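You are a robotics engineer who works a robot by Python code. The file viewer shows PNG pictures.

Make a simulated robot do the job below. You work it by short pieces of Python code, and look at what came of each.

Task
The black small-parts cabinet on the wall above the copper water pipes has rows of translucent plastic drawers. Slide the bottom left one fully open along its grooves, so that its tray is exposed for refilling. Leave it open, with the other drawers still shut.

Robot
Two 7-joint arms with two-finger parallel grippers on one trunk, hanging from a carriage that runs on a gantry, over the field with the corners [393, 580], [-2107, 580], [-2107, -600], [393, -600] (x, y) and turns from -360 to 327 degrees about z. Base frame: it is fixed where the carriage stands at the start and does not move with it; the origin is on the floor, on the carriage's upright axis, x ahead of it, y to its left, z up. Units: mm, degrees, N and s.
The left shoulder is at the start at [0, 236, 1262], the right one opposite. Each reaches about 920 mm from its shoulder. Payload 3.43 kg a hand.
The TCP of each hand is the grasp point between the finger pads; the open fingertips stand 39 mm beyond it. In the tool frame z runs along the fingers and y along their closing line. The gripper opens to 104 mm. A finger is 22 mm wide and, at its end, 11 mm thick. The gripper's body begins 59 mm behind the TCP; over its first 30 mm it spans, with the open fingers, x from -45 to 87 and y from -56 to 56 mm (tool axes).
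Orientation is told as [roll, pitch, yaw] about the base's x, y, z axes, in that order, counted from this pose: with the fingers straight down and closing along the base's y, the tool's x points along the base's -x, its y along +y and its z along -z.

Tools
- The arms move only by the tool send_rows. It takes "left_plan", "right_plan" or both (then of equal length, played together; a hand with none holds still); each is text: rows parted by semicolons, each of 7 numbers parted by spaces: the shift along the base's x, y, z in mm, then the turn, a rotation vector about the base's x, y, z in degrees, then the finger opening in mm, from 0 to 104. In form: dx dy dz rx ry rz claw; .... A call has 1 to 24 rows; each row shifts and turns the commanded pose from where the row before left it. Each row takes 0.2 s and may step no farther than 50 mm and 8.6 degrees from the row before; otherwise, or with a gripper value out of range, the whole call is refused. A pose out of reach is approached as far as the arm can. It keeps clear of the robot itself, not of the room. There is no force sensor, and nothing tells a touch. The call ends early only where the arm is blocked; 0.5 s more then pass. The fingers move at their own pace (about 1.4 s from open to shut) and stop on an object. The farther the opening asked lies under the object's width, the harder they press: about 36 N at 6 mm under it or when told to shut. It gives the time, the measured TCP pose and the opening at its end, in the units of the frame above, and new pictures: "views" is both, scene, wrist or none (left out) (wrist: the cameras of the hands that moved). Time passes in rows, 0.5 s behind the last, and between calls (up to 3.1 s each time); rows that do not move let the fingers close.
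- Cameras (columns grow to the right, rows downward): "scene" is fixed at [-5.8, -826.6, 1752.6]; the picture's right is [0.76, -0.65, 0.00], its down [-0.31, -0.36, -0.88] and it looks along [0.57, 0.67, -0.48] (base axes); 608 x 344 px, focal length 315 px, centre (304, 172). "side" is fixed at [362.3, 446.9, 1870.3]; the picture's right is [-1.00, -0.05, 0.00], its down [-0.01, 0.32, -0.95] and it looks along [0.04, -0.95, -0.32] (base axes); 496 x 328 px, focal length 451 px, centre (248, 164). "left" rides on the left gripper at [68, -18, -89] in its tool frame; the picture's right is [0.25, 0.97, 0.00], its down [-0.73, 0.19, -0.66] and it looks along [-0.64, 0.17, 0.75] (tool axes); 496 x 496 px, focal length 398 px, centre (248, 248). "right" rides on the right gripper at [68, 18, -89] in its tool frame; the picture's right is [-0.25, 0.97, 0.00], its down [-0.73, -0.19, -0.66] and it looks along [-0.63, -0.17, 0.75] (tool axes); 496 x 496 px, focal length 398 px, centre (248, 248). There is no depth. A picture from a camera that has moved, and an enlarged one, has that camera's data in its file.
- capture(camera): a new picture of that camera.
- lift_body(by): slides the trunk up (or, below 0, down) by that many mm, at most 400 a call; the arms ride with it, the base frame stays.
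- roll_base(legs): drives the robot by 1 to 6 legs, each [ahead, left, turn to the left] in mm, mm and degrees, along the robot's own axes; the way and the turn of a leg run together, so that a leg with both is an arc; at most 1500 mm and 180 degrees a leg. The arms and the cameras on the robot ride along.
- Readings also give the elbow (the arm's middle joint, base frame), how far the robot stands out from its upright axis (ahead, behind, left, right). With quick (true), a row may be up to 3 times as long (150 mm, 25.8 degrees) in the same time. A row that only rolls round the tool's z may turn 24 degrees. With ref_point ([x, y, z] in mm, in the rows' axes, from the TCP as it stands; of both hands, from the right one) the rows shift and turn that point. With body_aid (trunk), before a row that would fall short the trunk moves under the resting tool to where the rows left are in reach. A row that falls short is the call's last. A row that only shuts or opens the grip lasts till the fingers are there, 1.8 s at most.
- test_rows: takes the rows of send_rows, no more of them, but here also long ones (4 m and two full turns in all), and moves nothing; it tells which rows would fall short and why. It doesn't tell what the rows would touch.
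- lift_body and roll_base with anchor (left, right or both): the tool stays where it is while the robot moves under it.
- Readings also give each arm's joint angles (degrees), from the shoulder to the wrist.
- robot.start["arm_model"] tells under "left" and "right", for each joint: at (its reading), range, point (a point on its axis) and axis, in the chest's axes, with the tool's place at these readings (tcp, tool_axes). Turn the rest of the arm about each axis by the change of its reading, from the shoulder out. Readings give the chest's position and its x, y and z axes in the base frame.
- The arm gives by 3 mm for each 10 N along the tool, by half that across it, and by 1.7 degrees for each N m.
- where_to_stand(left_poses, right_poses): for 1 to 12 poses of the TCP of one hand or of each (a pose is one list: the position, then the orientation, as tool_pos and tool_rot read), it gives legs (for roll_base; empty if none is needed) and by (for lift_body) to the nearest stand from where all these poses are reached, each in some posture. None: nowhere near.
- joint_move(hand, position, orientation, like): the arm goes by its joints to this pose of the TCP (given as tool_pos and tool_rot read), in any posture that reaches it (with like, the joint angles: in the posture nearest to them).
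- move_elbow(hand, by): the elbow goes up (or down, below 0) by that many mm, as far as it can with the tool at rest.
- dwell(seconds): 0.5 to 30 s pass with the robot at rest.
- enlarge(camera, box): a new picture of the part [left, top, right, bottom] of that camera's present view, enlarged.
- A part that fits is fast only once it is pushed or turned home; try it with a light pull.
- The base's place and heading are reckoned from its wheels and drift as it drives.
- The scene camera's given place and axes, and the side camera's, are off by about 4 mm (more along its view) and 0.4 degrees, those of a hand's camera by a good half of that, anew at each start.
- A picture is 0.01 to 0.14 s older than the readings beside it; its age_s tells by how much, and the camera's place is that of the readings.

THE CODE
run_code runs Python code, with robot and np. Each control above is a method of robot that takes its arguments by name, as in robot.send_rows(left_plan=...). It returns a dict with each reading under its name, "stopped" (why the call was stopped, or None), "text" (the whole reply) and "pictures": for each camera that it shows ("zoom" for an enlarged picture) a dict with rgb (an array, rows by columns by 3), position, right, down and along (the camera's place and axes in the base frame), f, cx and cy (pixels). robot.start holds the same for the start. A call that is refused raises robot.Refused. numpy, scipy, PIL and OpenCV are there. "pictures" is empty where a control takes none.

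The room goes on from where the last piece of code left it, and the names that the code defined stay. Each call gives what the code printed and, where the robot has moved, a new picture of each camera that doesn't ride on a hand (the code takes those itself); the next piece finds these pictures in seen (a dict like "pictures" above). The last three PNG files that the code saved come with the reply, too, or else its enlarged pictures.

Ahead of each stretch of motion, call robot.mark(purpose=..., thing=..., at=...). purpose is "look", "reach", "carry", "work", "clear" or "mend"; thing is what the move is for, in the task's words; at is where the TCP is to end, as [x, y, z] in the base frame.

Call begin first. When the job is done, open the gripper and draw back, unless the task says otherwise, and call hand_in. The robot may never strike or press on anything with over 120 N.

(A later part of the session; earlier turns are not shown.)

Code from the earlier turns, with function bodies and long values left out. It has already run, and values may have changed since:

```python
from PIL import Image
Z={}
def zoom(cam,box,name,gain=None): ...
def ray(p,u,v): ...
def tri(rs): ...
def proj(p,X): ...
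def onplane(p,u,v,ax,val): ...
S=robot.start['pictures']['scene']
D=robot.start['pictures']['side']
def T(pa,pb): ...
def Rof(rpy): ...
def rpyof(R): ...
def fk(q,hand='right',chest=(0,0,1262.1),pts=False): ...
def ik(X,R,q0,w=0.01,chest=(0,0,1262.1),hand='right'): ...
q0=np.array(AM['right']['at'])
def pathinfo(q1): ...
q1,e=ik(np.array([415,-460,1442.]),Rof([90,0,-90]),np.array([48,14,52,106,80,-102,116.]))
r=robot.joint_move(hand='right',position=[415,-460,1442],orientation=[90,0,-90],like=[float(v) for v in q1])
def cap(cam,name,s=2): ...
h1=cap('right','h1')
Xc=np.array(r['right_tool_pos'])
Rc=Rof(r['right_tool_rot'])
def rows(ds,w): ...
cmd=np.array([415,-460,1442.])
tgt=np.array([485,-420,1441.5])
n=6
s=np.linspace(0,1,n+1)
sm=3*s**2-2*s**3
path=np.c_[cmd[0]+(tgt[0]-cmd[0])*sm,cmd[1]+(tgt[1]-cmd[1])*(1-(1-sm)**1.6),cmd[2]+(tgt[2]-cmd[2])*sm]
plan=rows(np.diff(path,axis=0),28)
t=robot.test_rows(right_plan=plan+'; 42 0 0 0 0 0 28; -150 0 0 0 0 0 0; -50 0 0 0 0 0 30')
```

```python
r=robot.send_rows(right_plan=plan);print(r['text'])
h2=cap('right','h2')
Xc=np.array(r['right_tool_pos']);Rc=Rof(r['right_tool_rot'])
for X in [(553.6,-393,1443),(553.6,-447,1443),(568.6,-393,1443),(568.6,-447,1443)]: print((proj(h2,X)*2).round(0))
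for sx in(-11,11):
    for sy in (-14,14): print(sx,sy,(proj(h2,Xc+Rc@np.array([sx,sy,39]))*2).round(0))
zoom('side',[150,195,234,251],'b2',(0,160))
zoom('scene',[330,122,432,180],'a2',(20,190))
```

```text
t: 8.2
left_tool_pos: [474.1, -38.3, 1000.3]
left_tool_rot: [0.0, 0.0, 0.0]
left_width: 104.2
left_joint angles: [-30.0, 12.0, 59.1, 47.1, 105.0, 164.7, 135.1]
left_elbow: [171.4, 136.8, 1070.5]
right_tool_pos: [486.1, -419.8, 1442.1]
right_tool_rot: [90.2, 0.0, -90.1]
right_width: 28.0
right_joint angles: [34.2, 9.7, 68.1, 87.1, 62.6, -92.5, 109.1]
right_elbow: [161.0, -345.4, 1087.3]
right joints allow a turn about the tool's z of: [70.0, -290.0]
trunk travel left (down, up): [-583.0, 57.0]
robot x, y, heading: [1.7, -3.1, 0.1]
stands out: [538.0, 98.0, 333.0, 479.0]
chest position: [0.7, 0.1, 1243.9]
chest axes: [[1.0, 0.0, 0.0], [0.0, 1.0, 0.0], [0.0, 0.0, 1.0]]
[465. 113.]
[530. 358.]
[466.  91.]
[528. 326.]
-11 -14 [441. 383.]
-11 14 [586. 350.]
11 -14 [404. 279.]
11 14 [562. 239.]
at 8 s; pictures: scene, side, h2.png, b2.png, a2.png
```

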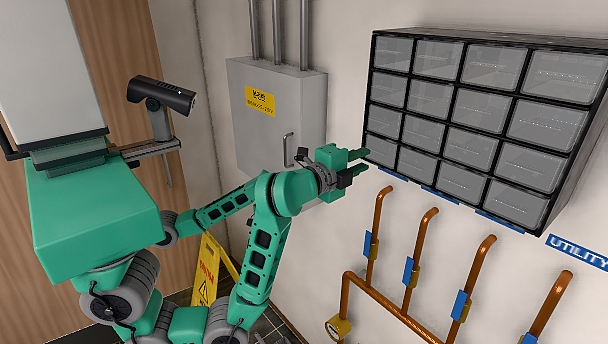

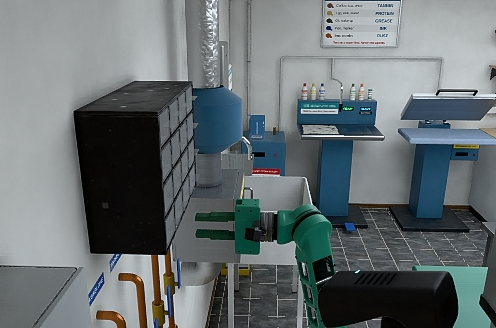

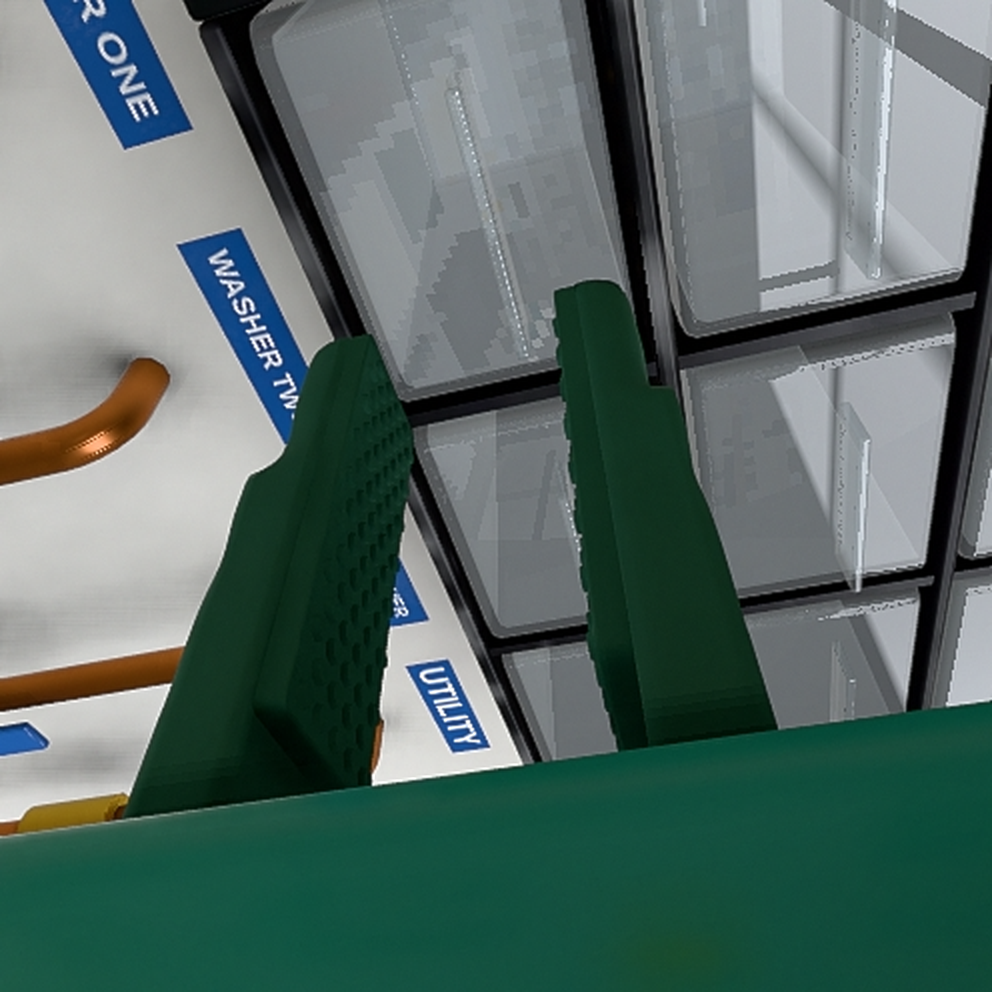

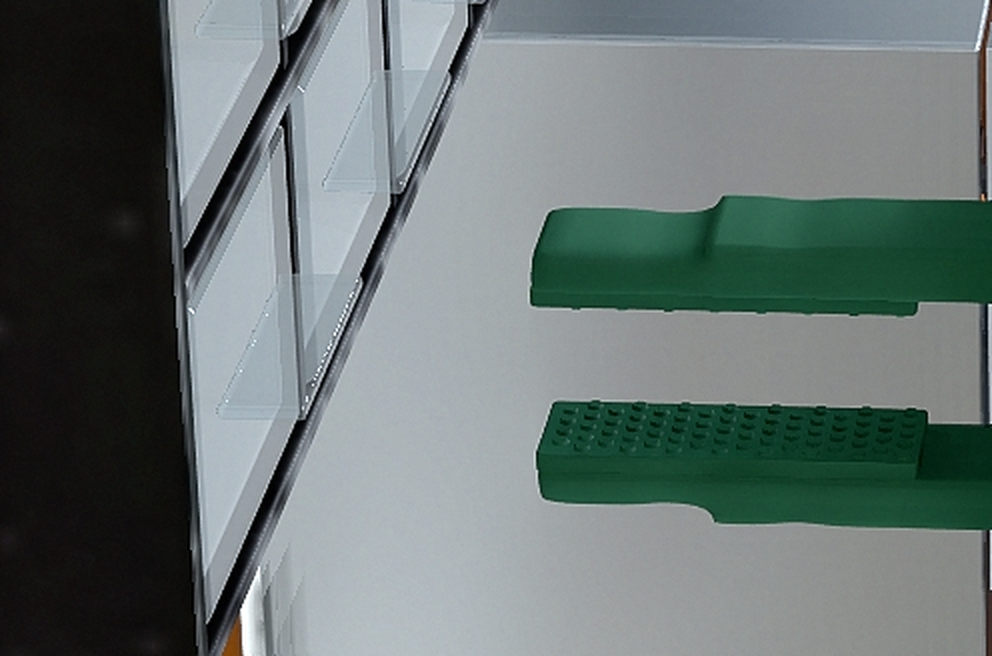

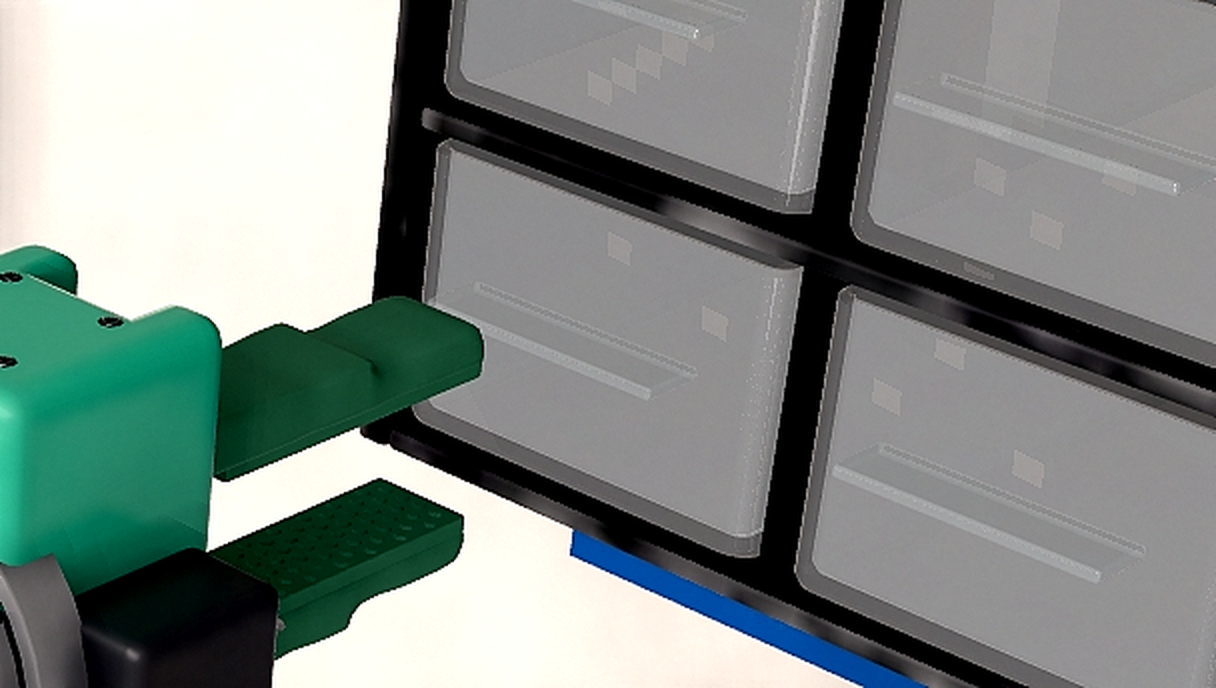

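```python
a,b=Z['a2'],Z['b2']
for n,pa,pb in [('lowL',(381,479),(538,455)),('lowR',(463,516),(556,403)),('FL',(431,303),(303,408)),('FR',(650,391),(361,277)),('BL',(479,287),(219,407)),('BR',(695,371),(279,275))]:
    x,e=T(pa,pb);print(n,x.round(1),np.round(e,1))
print('upper near bottom',onplane(b,531/2,305/2,1,-409),'lower',onplane(b,538/2,455/2,1,-409),'pad end',onplane(b,920/2,464/2,1,-409))
print('tcp in side',proj(b,Xc)*2,'scene',proj(a,Xc)*2)
for u,v in [(374,340),(414,436),(555,292)]:
    o,d=ray(h2,u/2,v/2);ot=Rc.T@(o-Xc);dt=Rc.T@d
    for xx in (11,-11):
        print(u,v,xx,(ot+dt*(xx-ot[0])/dt[0]).round(1))
for u,v in [(183,343),(236,432),(785,197)]:
    X1=np.array([413.3,-461.0,1440.9]);R1=Rof([90.3,0.1,-90.1])
    o,d=ray(h1,u/2,v/2);ot=R1.T@(o-X1);dt=R1.T@d
    for xx in (11,-11):
        print(u,v,xx,(ot+dt*(xx-ot[0])/dt[0]).round(1))
print(onplane(h2,455/2,88/2,0,553.6),onplane(h2,526/2,358/2,0,553.6))
```

```text
lowL [ 515.9 -414.3 1423.7] [1.6 1.6]
lowR [ 515.8 -434.9 1423.8] [1.5 1.5]
FL [ 553.8 -392.9 1443.1] [1.4 1.4]
FR [ 553.7 -447.1 1443. ] [1.5 1.5]
BL [ 568.8 -393.1 1442.6] [1.2 1.2]
BR [ 568.9 -446.7 1442.9] [1. 1.]
upper near bottom [ 514.21748691 -409.         1455.14065069] lower [ 514.0638656  -409.         1425.14153358] pad end [ 444.46382459 -409.         1425.01470368]
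tcp in side [696.70316676 346.89424555] scene [301.1756795  453.88077745]
374 340 11 [ 11.  -17.1  19.4]
374 340 -11 [-11.  -30.5  62.3]
414 436 11 [11.  -8.2 -8.5]
414 436 -11 [-11.  -18.2  23.4]
555 292 11 [11.  11.7 21. ]
555 292 -11 [-11.    9.6  64.6]
183 343 11 [ 11.  -55.5  40.5]
183 343 -11 [-11.  -83.7  89. ]
236 432 11 [ 11. -36.   7.]
236 432 -11 [-11.  -56.7  42.6]
785 197 11 [11.  50.4 40.1]
785 197 -11 [-11.   62.7  88.5]
[ 553.6        -388.56068655 1442.49051936] [ 553.6        -446.72509773 1442.08039716]
at 8 s; pictures: none, as the robot has not moved
```

```python
robot.mark(purpose='reach',thing='pull tab of the bottom left drawer',at=[538,-415,1446])
plan='8 2 1.8 0 0 0 14; 14 2 1.6 0 0 0 14; 13 0.6 0.5 0 0 0 14; 10 0 0 0 0 0 14; 5 0 0 0 0 0 14'
r=robot.send_rows(right_plan=plan);print(r['text'])
h3=cap('right','h3')
zoom('side',[150,195,234,251],'b3',(0,160))
zoom('scene',[330,122,432,180],'a3',(20,190))
```

```text
t: 9.6
left_tool_pos: [474.1, -38.4, 1000.3]
left_tool_rot: [0.0, 0.0, 0.0]
left_width: 104.2
left_joint angles: [-30.0, 12.0, 58.3, 47.8, 105.4, 164.3, 135.5]
left_elbow: [171.6, 137.0, 1070.9]
right_tool_pos: [537.0, -416.4, 1446.0]
right_tool_rot: [90.2, 0.0, -90.1]
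right_width: 14.3
right_joint angles: [29.2, 15.0, 66.0, 79.5, 55.8, -86.7, 105.5]
right_elbow: [178.2, -334.7, 1104.9]
right joints allow a turn about the tool's z of: [70.0, -280.0]
trunk travel left (down, up): [-586.0, 54.0]
robot x, y, heading: [1.7, -3.1, 0.1]
stands out: [559.0, 97.0, 333.0, 473.0]
chest position: [-0.1, 0.3, 1247.9]
chest axes: [[1.0, 0.0, 0.0], [0.0, 1.0, 0.0], [0.0, 0.0, 1.0]]
at 10 s; pictures: scene, side, h3.png, b3.png, a3.png
```

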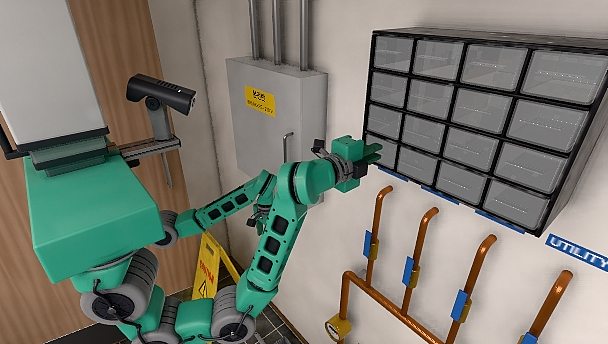

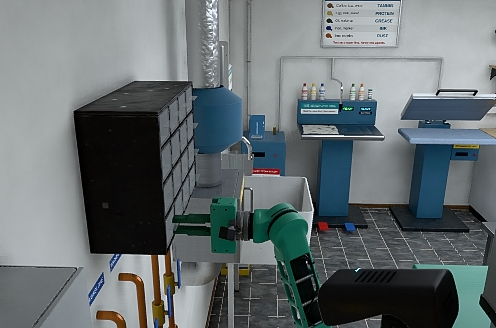

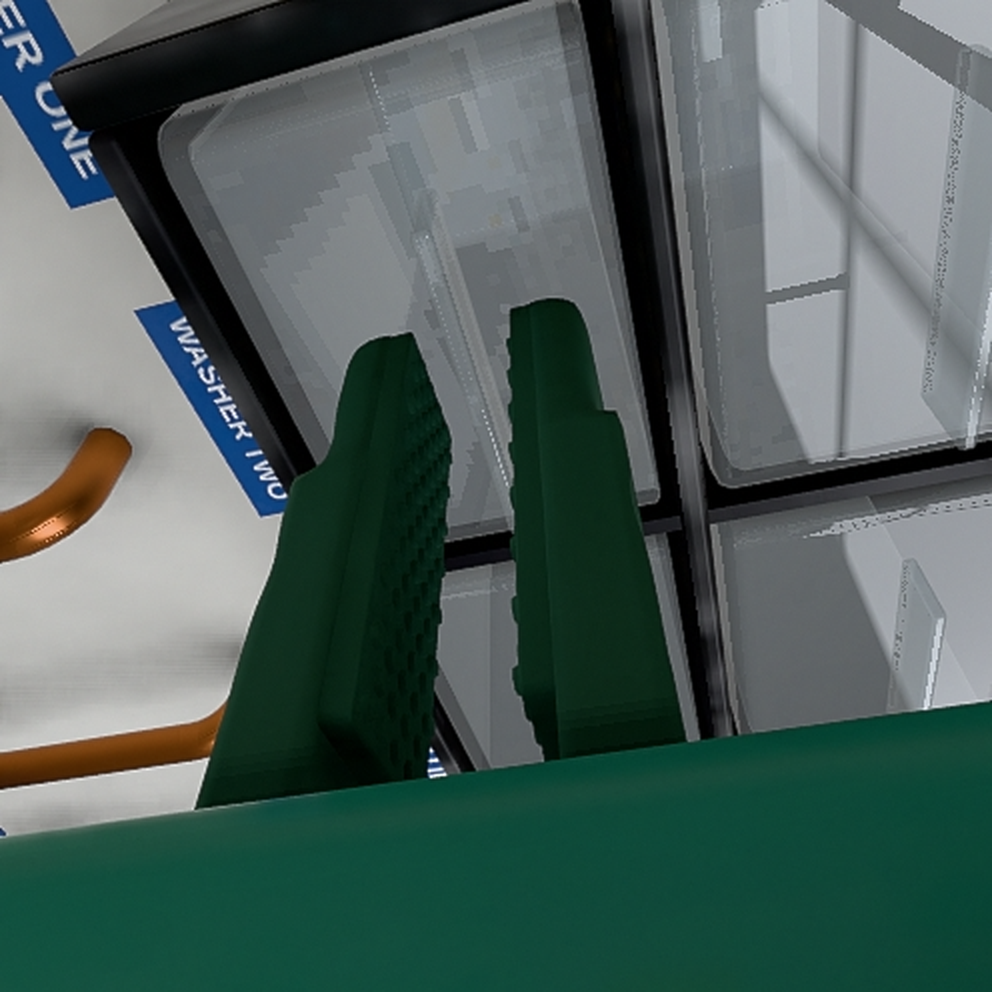

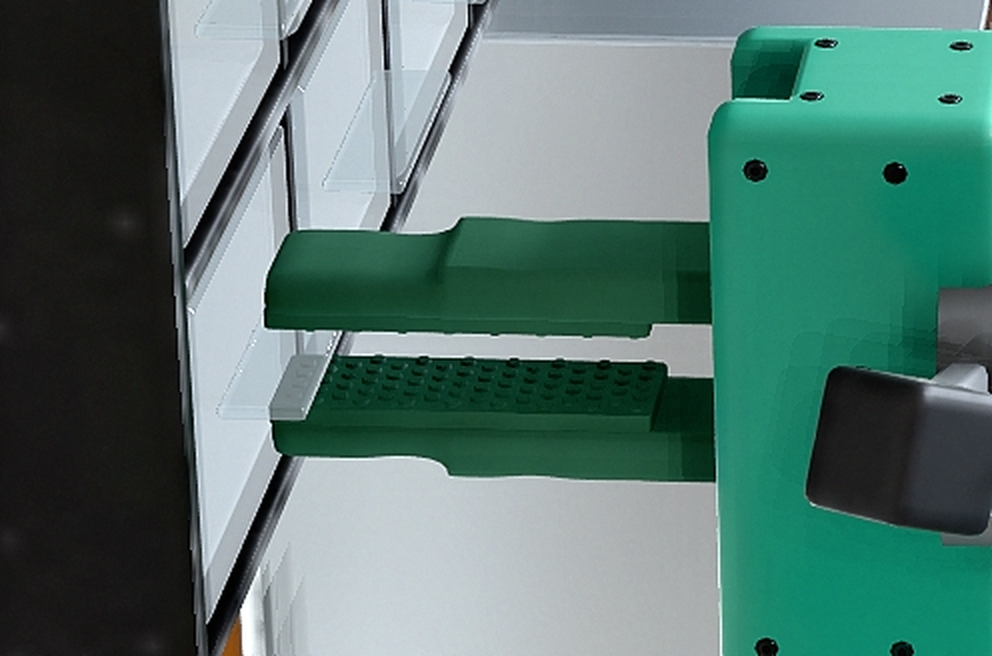

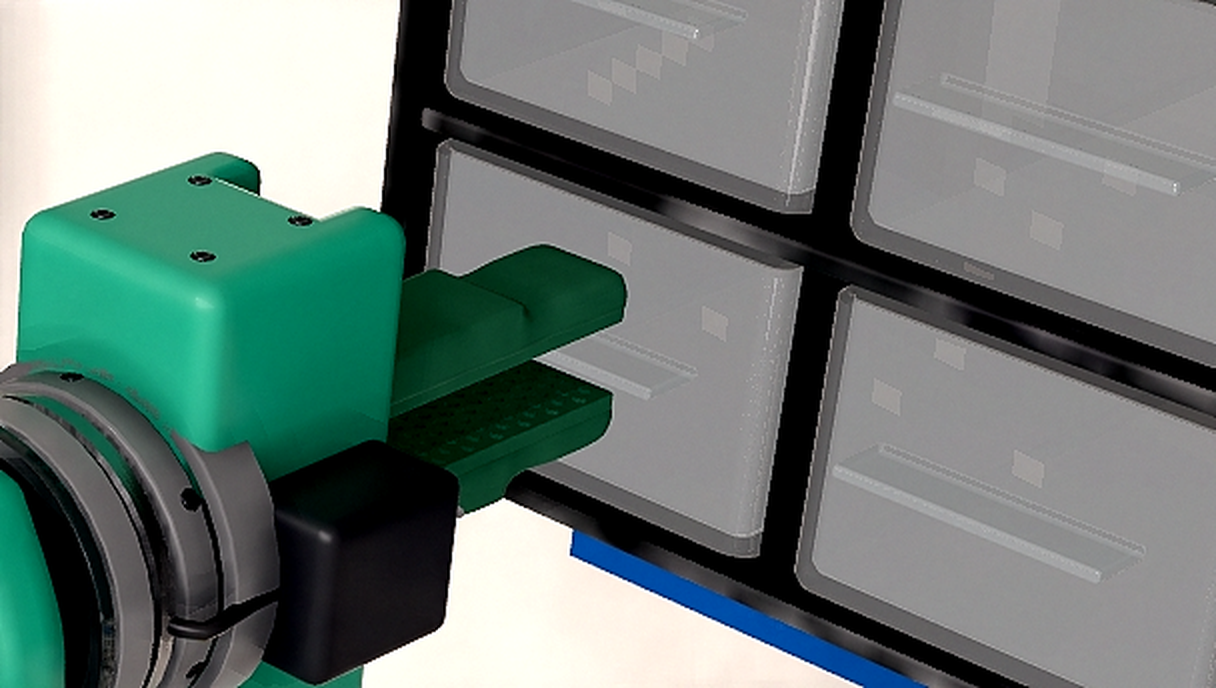

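```python
a,b=Z['a3'],Z['b3']
for n,pa,pb in [('lowR',(611,391),(293,355)),('FR',(650,391),(361,277))]:
    x,e=T(pa,pb);print(n,x.round(1),np.round(e,1))
print('upper near bottom',onplane(b,265/2,327/2,1,-410.5),'lower',onplane(b,272/2,406/2,1,-410.5),'pad end',onplane(b,655/2,414/2,1,-410.5))
print('tab',onplane(b,303/2,408/2,1,-393),onplane(b,219/2,407/2,1,-393),onplane(b,303/2,419/2,1,-393))
Xc=np.array(r['right_tool_pos']);Rc=Rof(r['right_tool_rot'])
for u,v in [(413,333),(451,437),(511,309)]:
    o,d=ray(h3,u/2,v/2);ot=Rc.T@(o-Xc);dt=Rc.T@d
    for xx in (11,-11):
        print(u,v,xx,(ot+dt*(xx-ot[0])/dt[0]).round(1))
print(tri([ray(h3,422/2,235/2),ray(h2,455/2,88/2)]))
```

```text
lowR [ 563.8 -431.3 1434.3] [1.4 1.4]
FR [ 553.7 -447.1 1443. ] [1.5 1.5]
upper near bottom [ 563.11529136 -410.5        1448.93241508] lower [ 562.68233612 -410.5        1433.10043298] pad end [ 492.66301063 -410.5        1433.15116218]
tab [ 553.03779793 -393.         1441.76058117] [ 568.14296446 -393.         1441.60015476] [ 553.14972782 -393.         1439.58422449]
413 333 11 [ 11.  -11.6  20.6]
413 333 -11 [-11.  -22.5  63. ]
451 437 11 [11.  -4.1 -8.6]
451 437 -11 [-11.  -12.1  22.4]
511 309 11 [11.   4.1 20.9]
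511 309 -11 [-11.   -0.8  63.3]
(array([ 547.9109983 , -387.15460323, 1442.90526385]), [np.float64(0.20757257891917977), np.float64(0.20757257891894157)])
at 10 s; pictures: none, as the robot has not moved
```

```python
r=robot.send_rows(right_plan='3.5 0 0 0 0 0 14; 0 0 0 0 0 0 0');print(r['right_tool_pos'],r['right_width'],r['stopped'])
G=np.array(r['right_tool_pos'])
h4=cap('right','h4')
zoom('side',[150,195,234,251],'b4',(0,160))
if r['stopped'] is None and r['right_width']<5:
    robot.mark(purpose='work',thing='bottom left drawer',at=[float(G[0]-130),float(G[1]),float(G[2])])
    r=robot.send_rows(right_plan=rows([(-d,0,0) for d in (3,7,11,13,13,13,10,5)],0));print(r['text'])
    h5=cap('right','h5')
    zoom('side',[150,185,270,265],'b5',(0,180))
    zoom('scene',[300,115,442,195],'a5',(20,220))
```

```text
[539.1, -416.7, 1444.3] 2.9 None
t: 12.5
left_tool_pos: [473.9, -38.3, 1000.2]
left_tool_rot: [0.0, 0.0, 0.0]
left_width: 104.2
left_joint angles: [-30.0, 12.0, 58.4, 47.8, 105.4, 164.3, 135.4]
left_elbow: [171.6, 137.0, 1070.9]
right_tool_pos: [462.7, -415.2, 1445.6]
right_tool_rot: [90.1, 0.0, -90.1]
right_width: 2.9
right_joint angles: [35.7, 5.6, 72.2, 88.6, 64.8, -94.5, 110.4]
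right_elbow: [146.4, -340.7, 1086.8]
right joints allow a turn about the tool's z of: [70.0, -290.0]
trunk travel left (down, up): [-580.0, 60.0]
robot x, y, heading: [1.7, -3.1, 0.1]
stands out: [538.0, 99.0, 333.0, 475.0]
chest position: [-0.2, 0.3, 1247.8]
chest axes: [[1.0, 0.0001, -0.0002], [-0.0001, 1.0, -0.0001], [0.0002, 0.0001, 1.0]]
at 13 s; pictures: scene, side, h5.png, b5.png, a5.png
```

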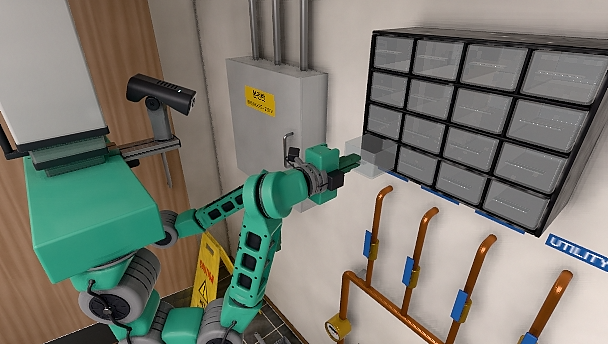

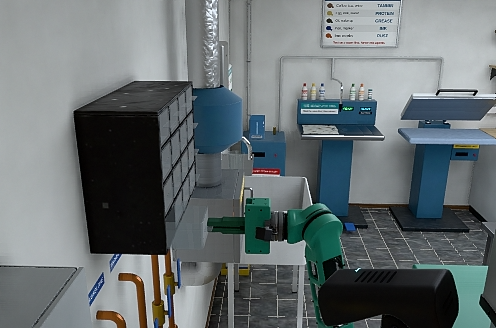

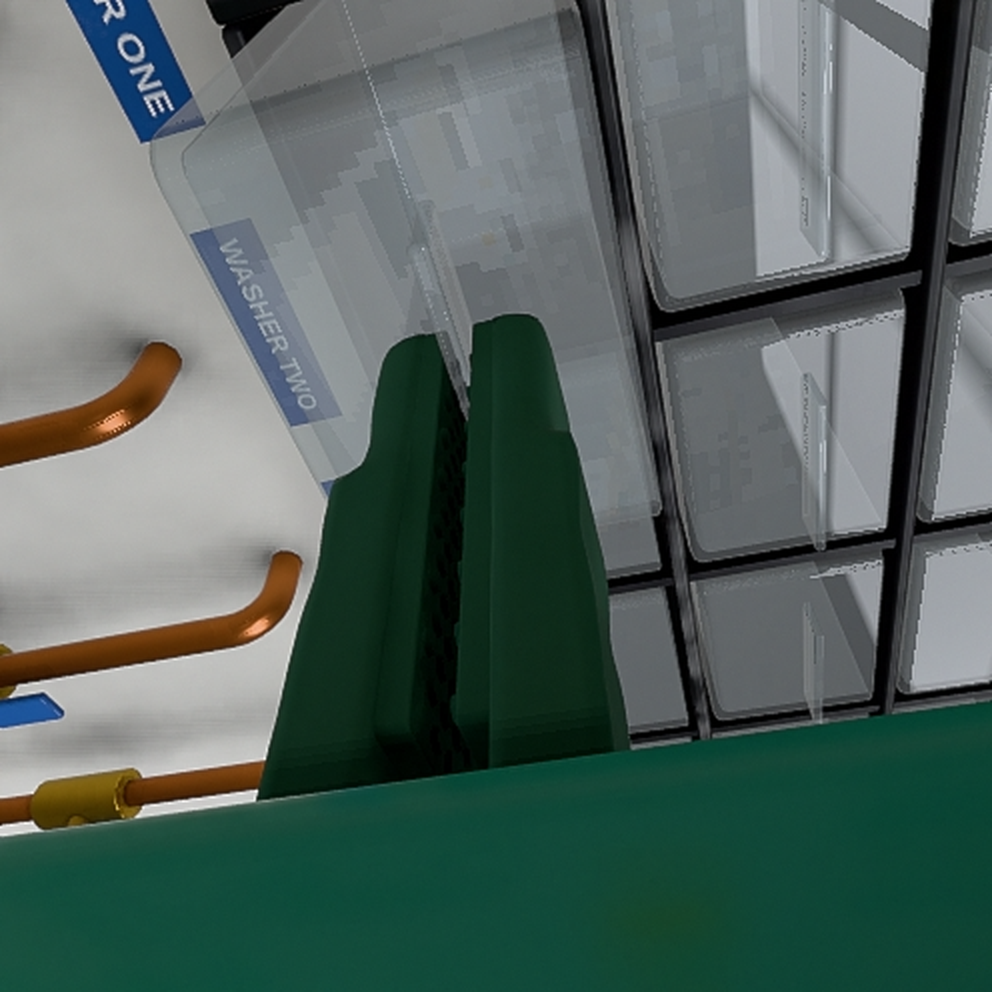

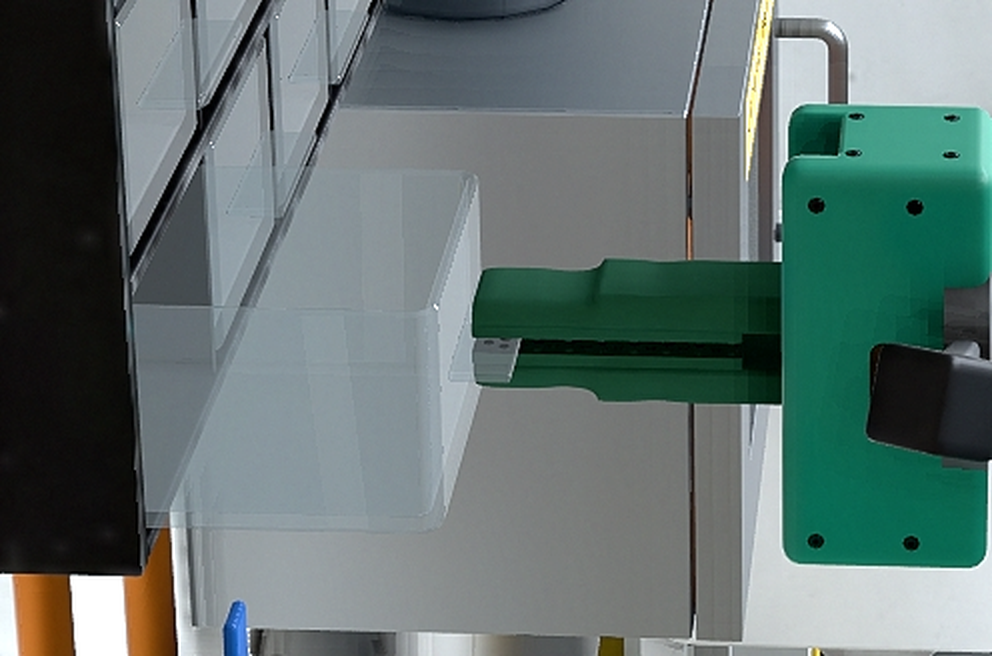

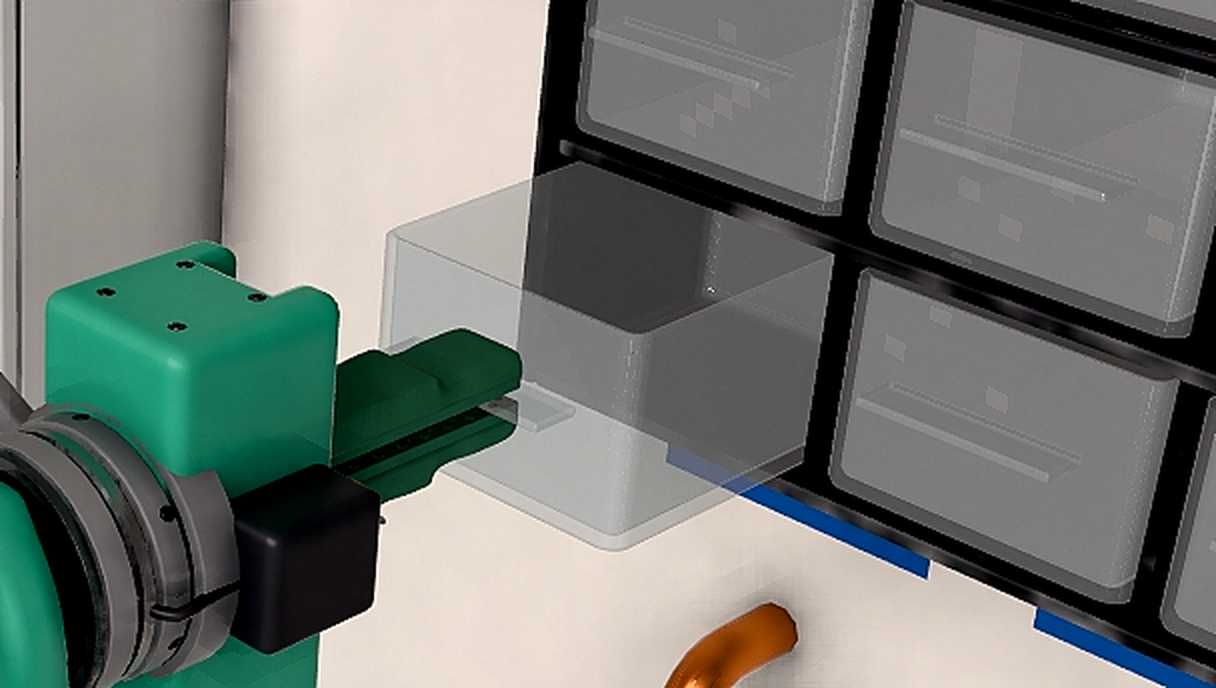

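```python
a,b=Z['a5'],Z['b5']
print('rear corner',onplane(a,710/2,288/2,1,-381),onplane(a,710/2,288/2,2,1410))
print('front TL',T((388,233),(434,309)))
print('tab',onplane(b,511/2,372/2,1,-393),onplane(b,449/2,372/2,1,-393),'tip',onplane(b,472/2,336/2,1,-410.5))
zoom('scene',[360,128,408,176],'a5z',(20,140))
```

```text
rear corner [ 641.54369962 -381.         1412.40282931] [ 646.11591994 -377.85270533 1410.        ]
front TL (array([ 494.69780889, -378.00067971, 1468.40630204]), [np.float64(1.8283506173995576), np.float64(1.8283506173994832)])
tab [ 476.92085219 -393.         1442.34203968] [ 492.73290243 -393.         1441.96616879] tip [ 489.16102005 -410.5        1443.49279736]
at 13 s; pictures: a5z.png
```

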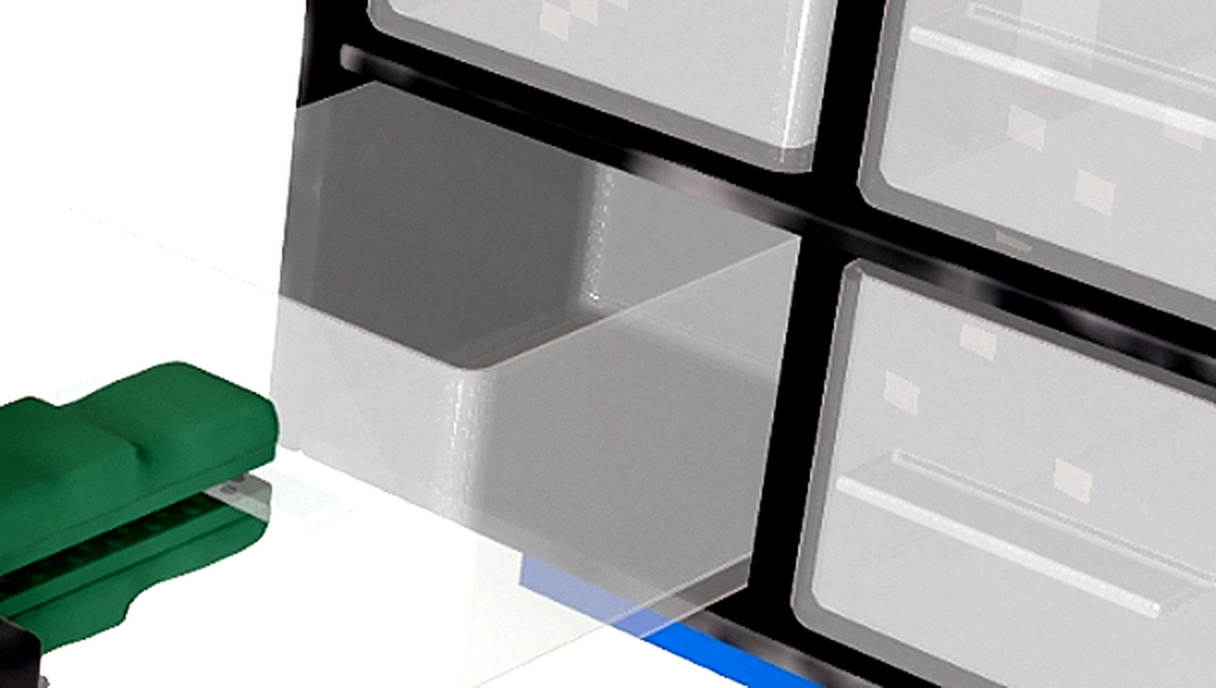

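```python
cx=463.5
def pull(ds):
    global cx,r
    r=robot.send_rows(right_plan=rows([(-d,0,0) for d in ds],0));cx-=sum(ds)
    print('cmd',cx,'pos',r['right_tool_pos'],r['right_tool_rot'],'w',r['right_width'],'lag',round(r['right_tool_pos'][0]-cx,1),'out',round(G[0]-r['right_tool_pos'][0],1),r['stopped'])
    return r['right_tool_pos'][0]-cx
lag=pull([4,8,9,8,6,4,3])
h6=cap('right','h6')
zoom('side',[150,185,270,265],'b6',(0,180))
zoom('scene',[300,115,442,195],'a6',(20,220))
```

```text
cmd 421.5 pos [422.1, -416.2, 1446.1] [90.2, 0.0, -90.1] w 2.9 lag 0.6 out 117.0 None
at 14 s; pictures: scene, side, h6.png, b6.png, a6.png
```

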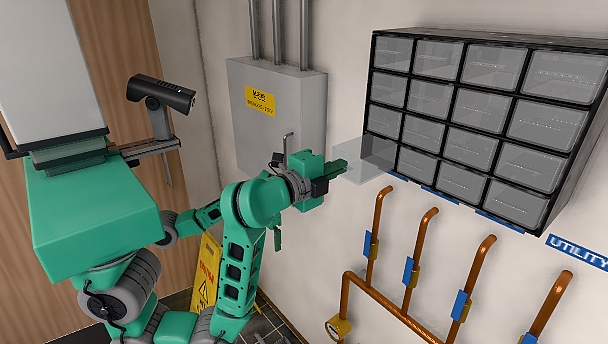

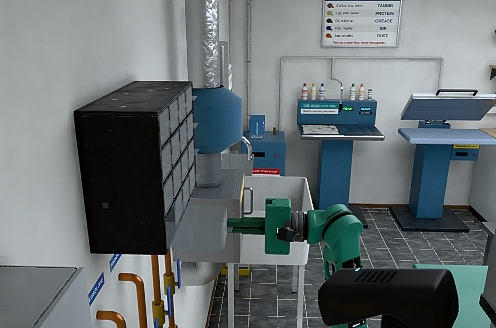

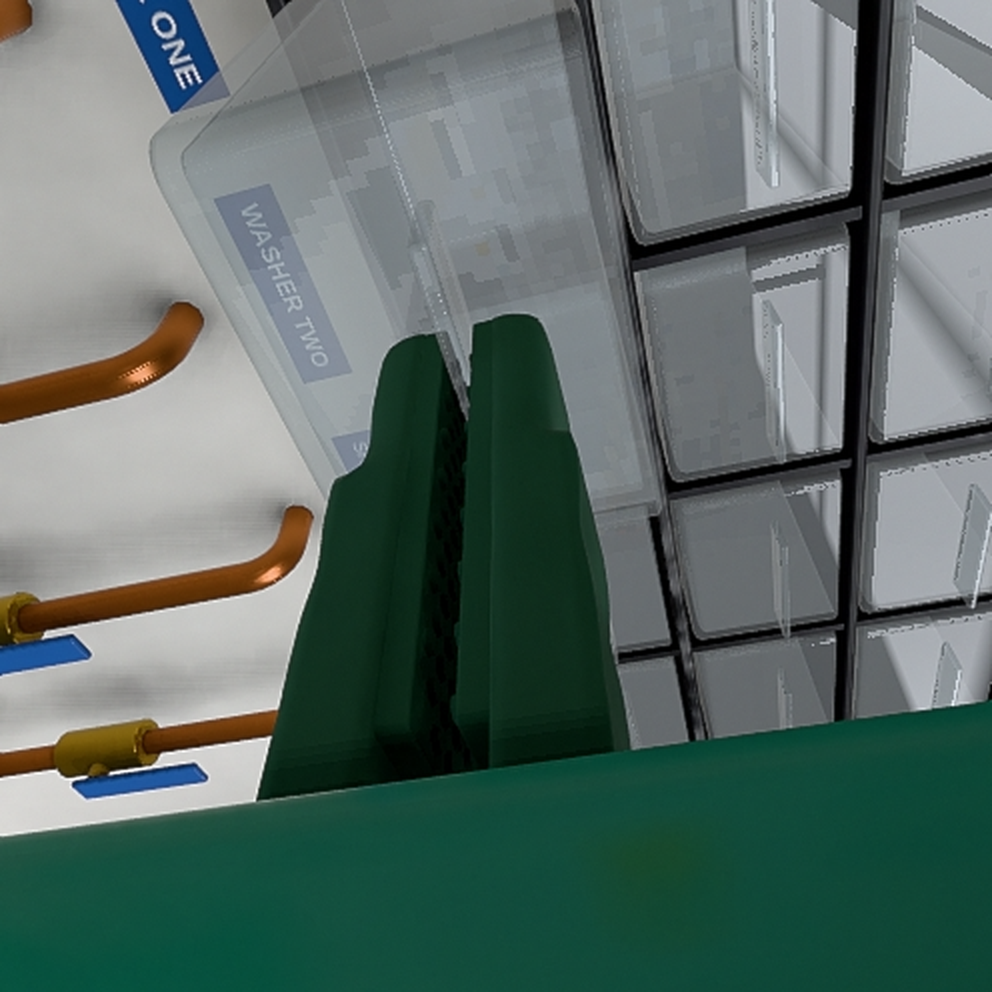

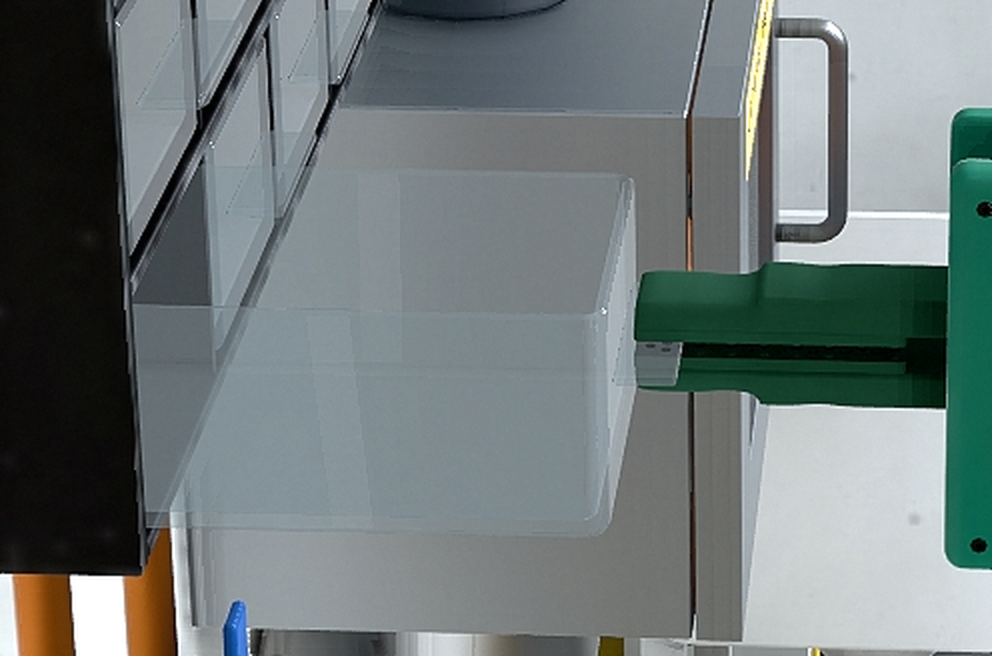

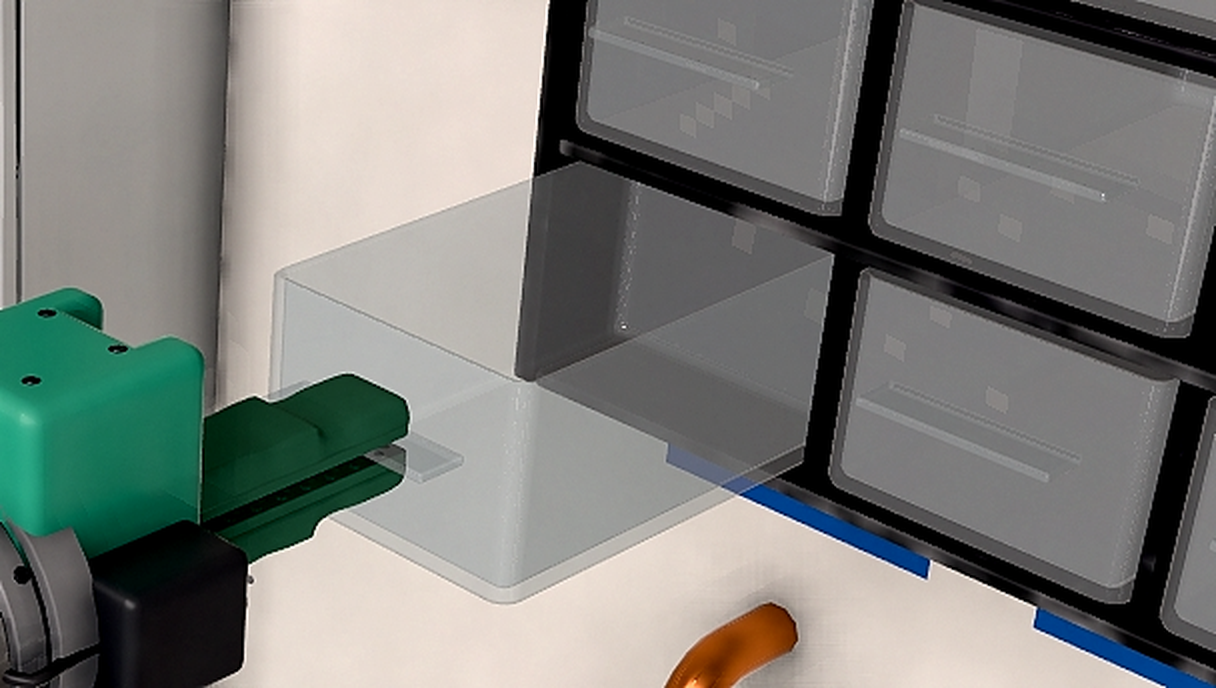

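```python
lag=pull([3,3,3,2])
h7=cap('right','h7')
zoom('side',[150,185,270,265],'b7',(0,180))
zoom('scene',[300,115,442,195],'a7',(20,220))
```

```text
cmd 410.5 pos [414.8, -415.2, 1445.3] [90.2, 0.0, -90.1] w 2.9 lag 4.3 out 124.3 None
at 15 s; pictures: scene, side, h7.png, b7.png, a7.png
```

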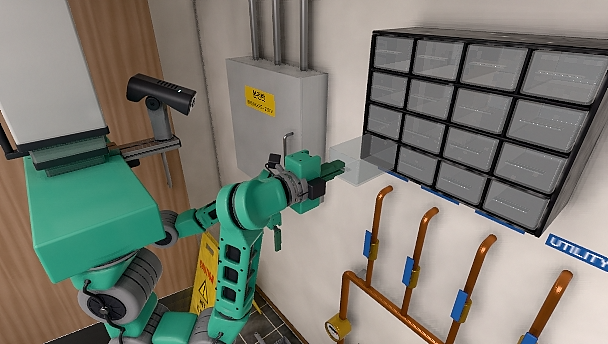

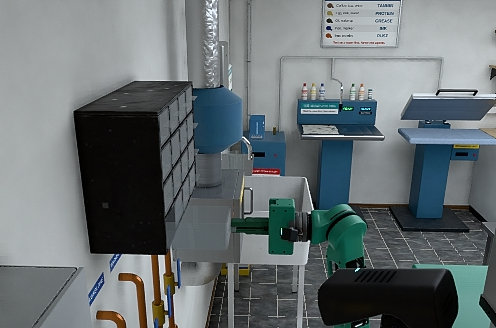

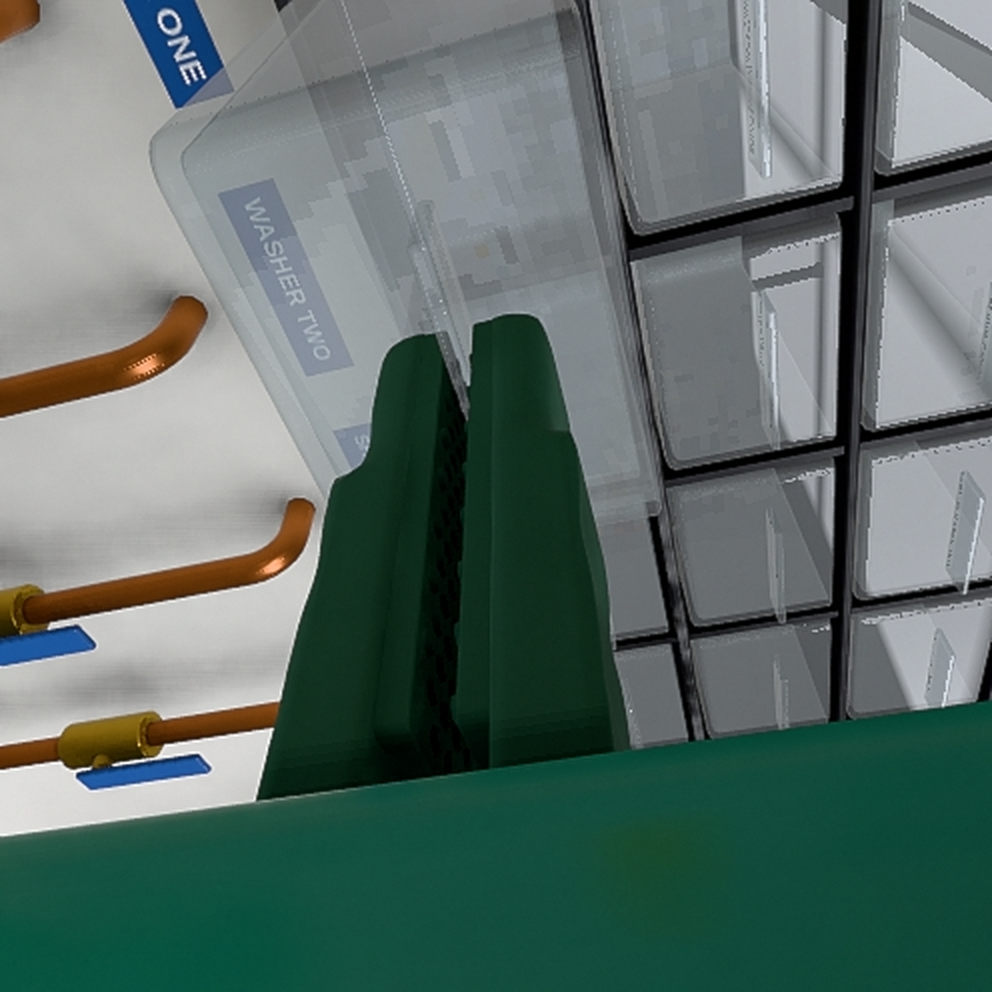

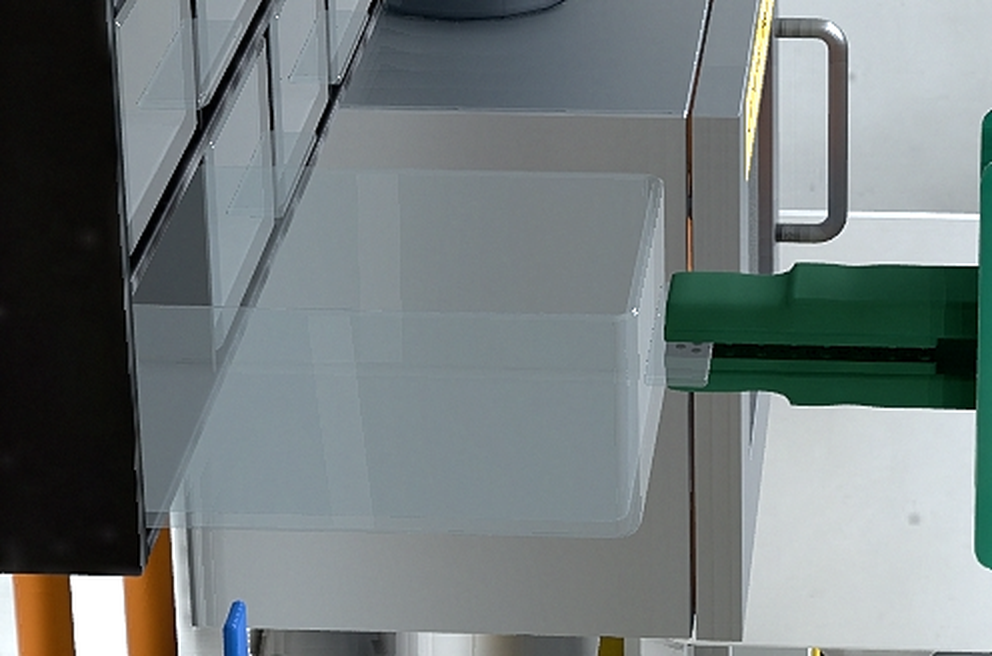

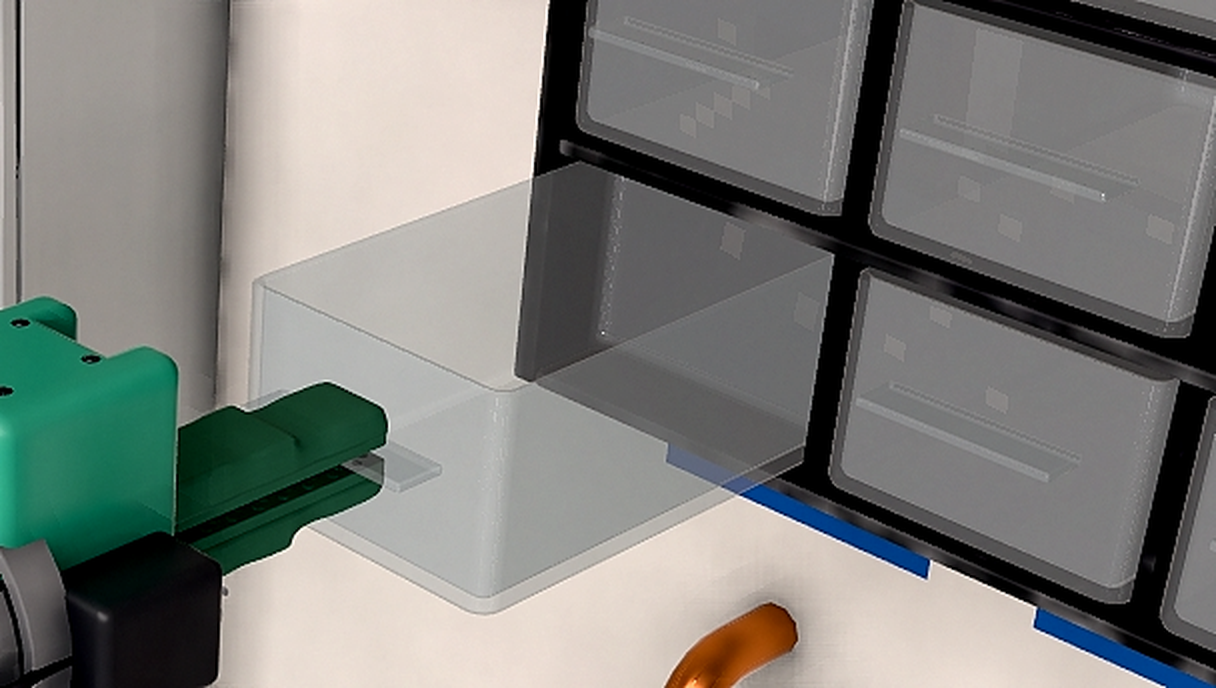

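```python
lag=pull([2,2])
zoom('side',[150,185,270,265],'b8',(0,180))
import cv2
def shift(p,q,box):
    l,t,rr,bb=box
    A=cv2.cvtColor(p['rgb'],cv2.COLOR_RGB2GRAY).astype(np.float32);B=cv2.cvtColor(q['rgb'],cv2.COLOR_RGB2GRAY).astype(np.float32)
    m=cv2.matchTemplate(B[t-4:bb+4,l-25:rr+25],A[t:bb,l:rr],cv2.TM_CCOEFF_NORMED);_,v,_,loc=cv2.minMaxLoc(m)
    return loc[0]-25,loc[1]-4,round(v,2)
print('drawer shift px (0.5 mm each)',shift(Z['b7'],Z['b8'],(300,230,328,275)))
```

```text
cmd 406.5 pos [414.8, -415.2, 1445.2] [90.2, 0.1, -90.1] w 2.9 lag 8.3 out 124.3 None
drawer shift px (0.5 mm each) (0, 0, 0.99)
at 16 s; pictures: scene, side, b8.png
```

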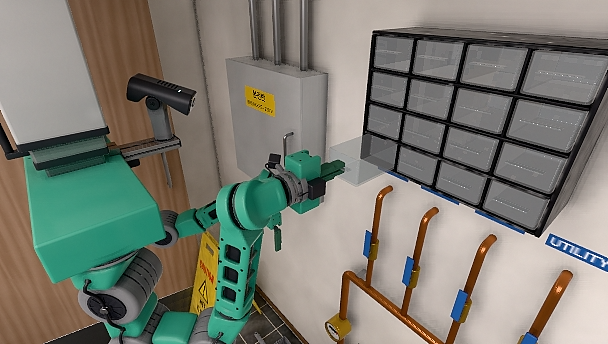

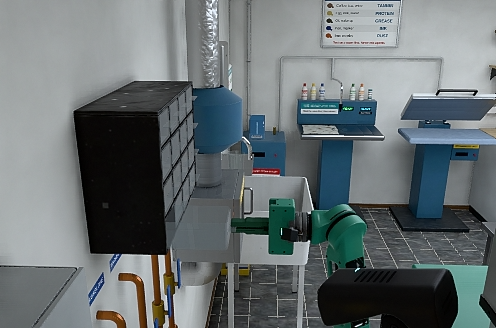

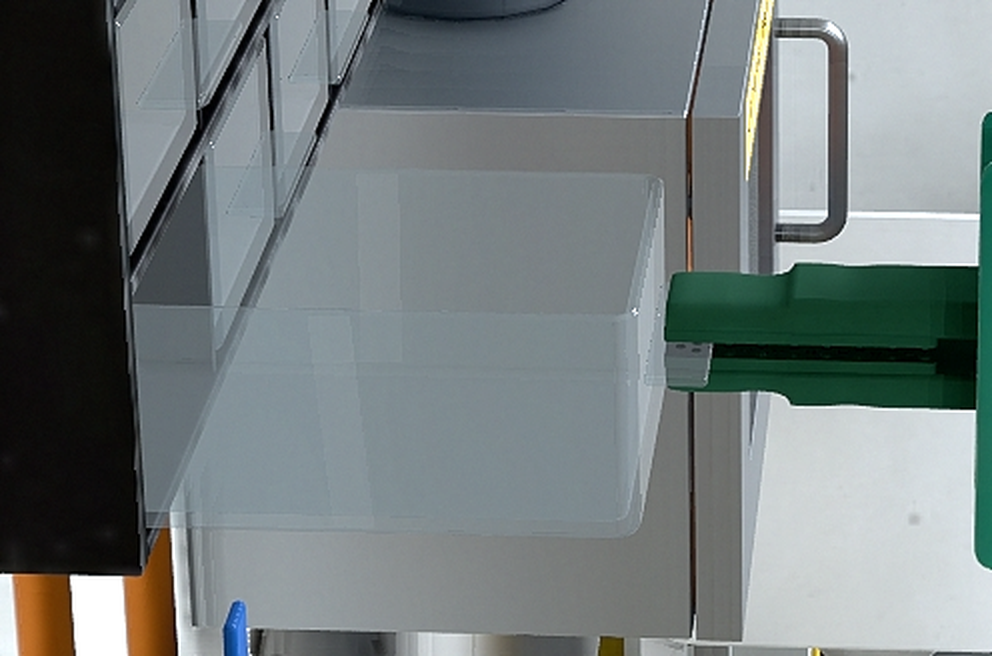

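```python
plan='0 0 0 0 0 0 16; -8 0 0 0 0 0 16; -16 0 0 0 0 0 30; -22 -3 -3 0 0 0 60; -24 -7 -8 0 0 0 104; -18 -8 -10 0 0 0 104; -10 -5 -7 0 0 0 104; -4 -2 -2 0 0 0 104'
t=robot.test_rows(right_plan=plan);print(t['text'])
if 'every row' in t['text']:
    robot.mark(purpose='clear',thing='bottom left drawer',at=[305,-440,1416])
    r=robot.send_rows(right_plan=plan);print(r['text'])
    zoom('side',[150,185,270,265],'b9',(0,180))
    print('drawer shift px (0.5 mm each)',shift(Z['b8'],Z['b9'],(300,230,328,275)))
    zoom('scene',[290,15,608,250],'a9')
    cap('right','h9')
```

```text
every row is in reach
t: 18.2
left_tool_pos: [475.1, -37.8, 999.5]
left_tool_rot: [0.0, 0.0, 0.0]
left_width: 104.2
left_joint angles: [-30.0, 12.0, 59.1, 47.1, 105.1, 164.7, 135.1]
left_elbow: [172.8, 137.5, 1069.9]
right_tool_pos: [305.9, -439.3, 1414.4]
right_tool_rot: [90.2, 0.1, -90.1]
right_width: 103.1
right_joint angles: [66.0, -12.8, 76.2, 107.3, 98.9, -104.0, 114.2]
right_elbow: [50.5, -352.4, 1048.8]
right joints allow a turn about the tool's z of: [60.0, -300.0]
trunk travel left (down, up): [-580.0, 60.0]
robot x, y, heading: [1.7, -3.1, 0.1]
stands out: [538.0, 97.0, 333.0, 500.0]
chest position: [-1.3, 0.4, 1244.0]
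chest axes: [[1.0, 0.0, -0.0001], [0.0, 1.0, 0.0], [0.0001, 0.0, 1.0]]
drawer shift px (0.5 mm each) (0, 0, 0.99)
at 18 s; pictures: scene, side, b9.png, a9.png, h9.png
```

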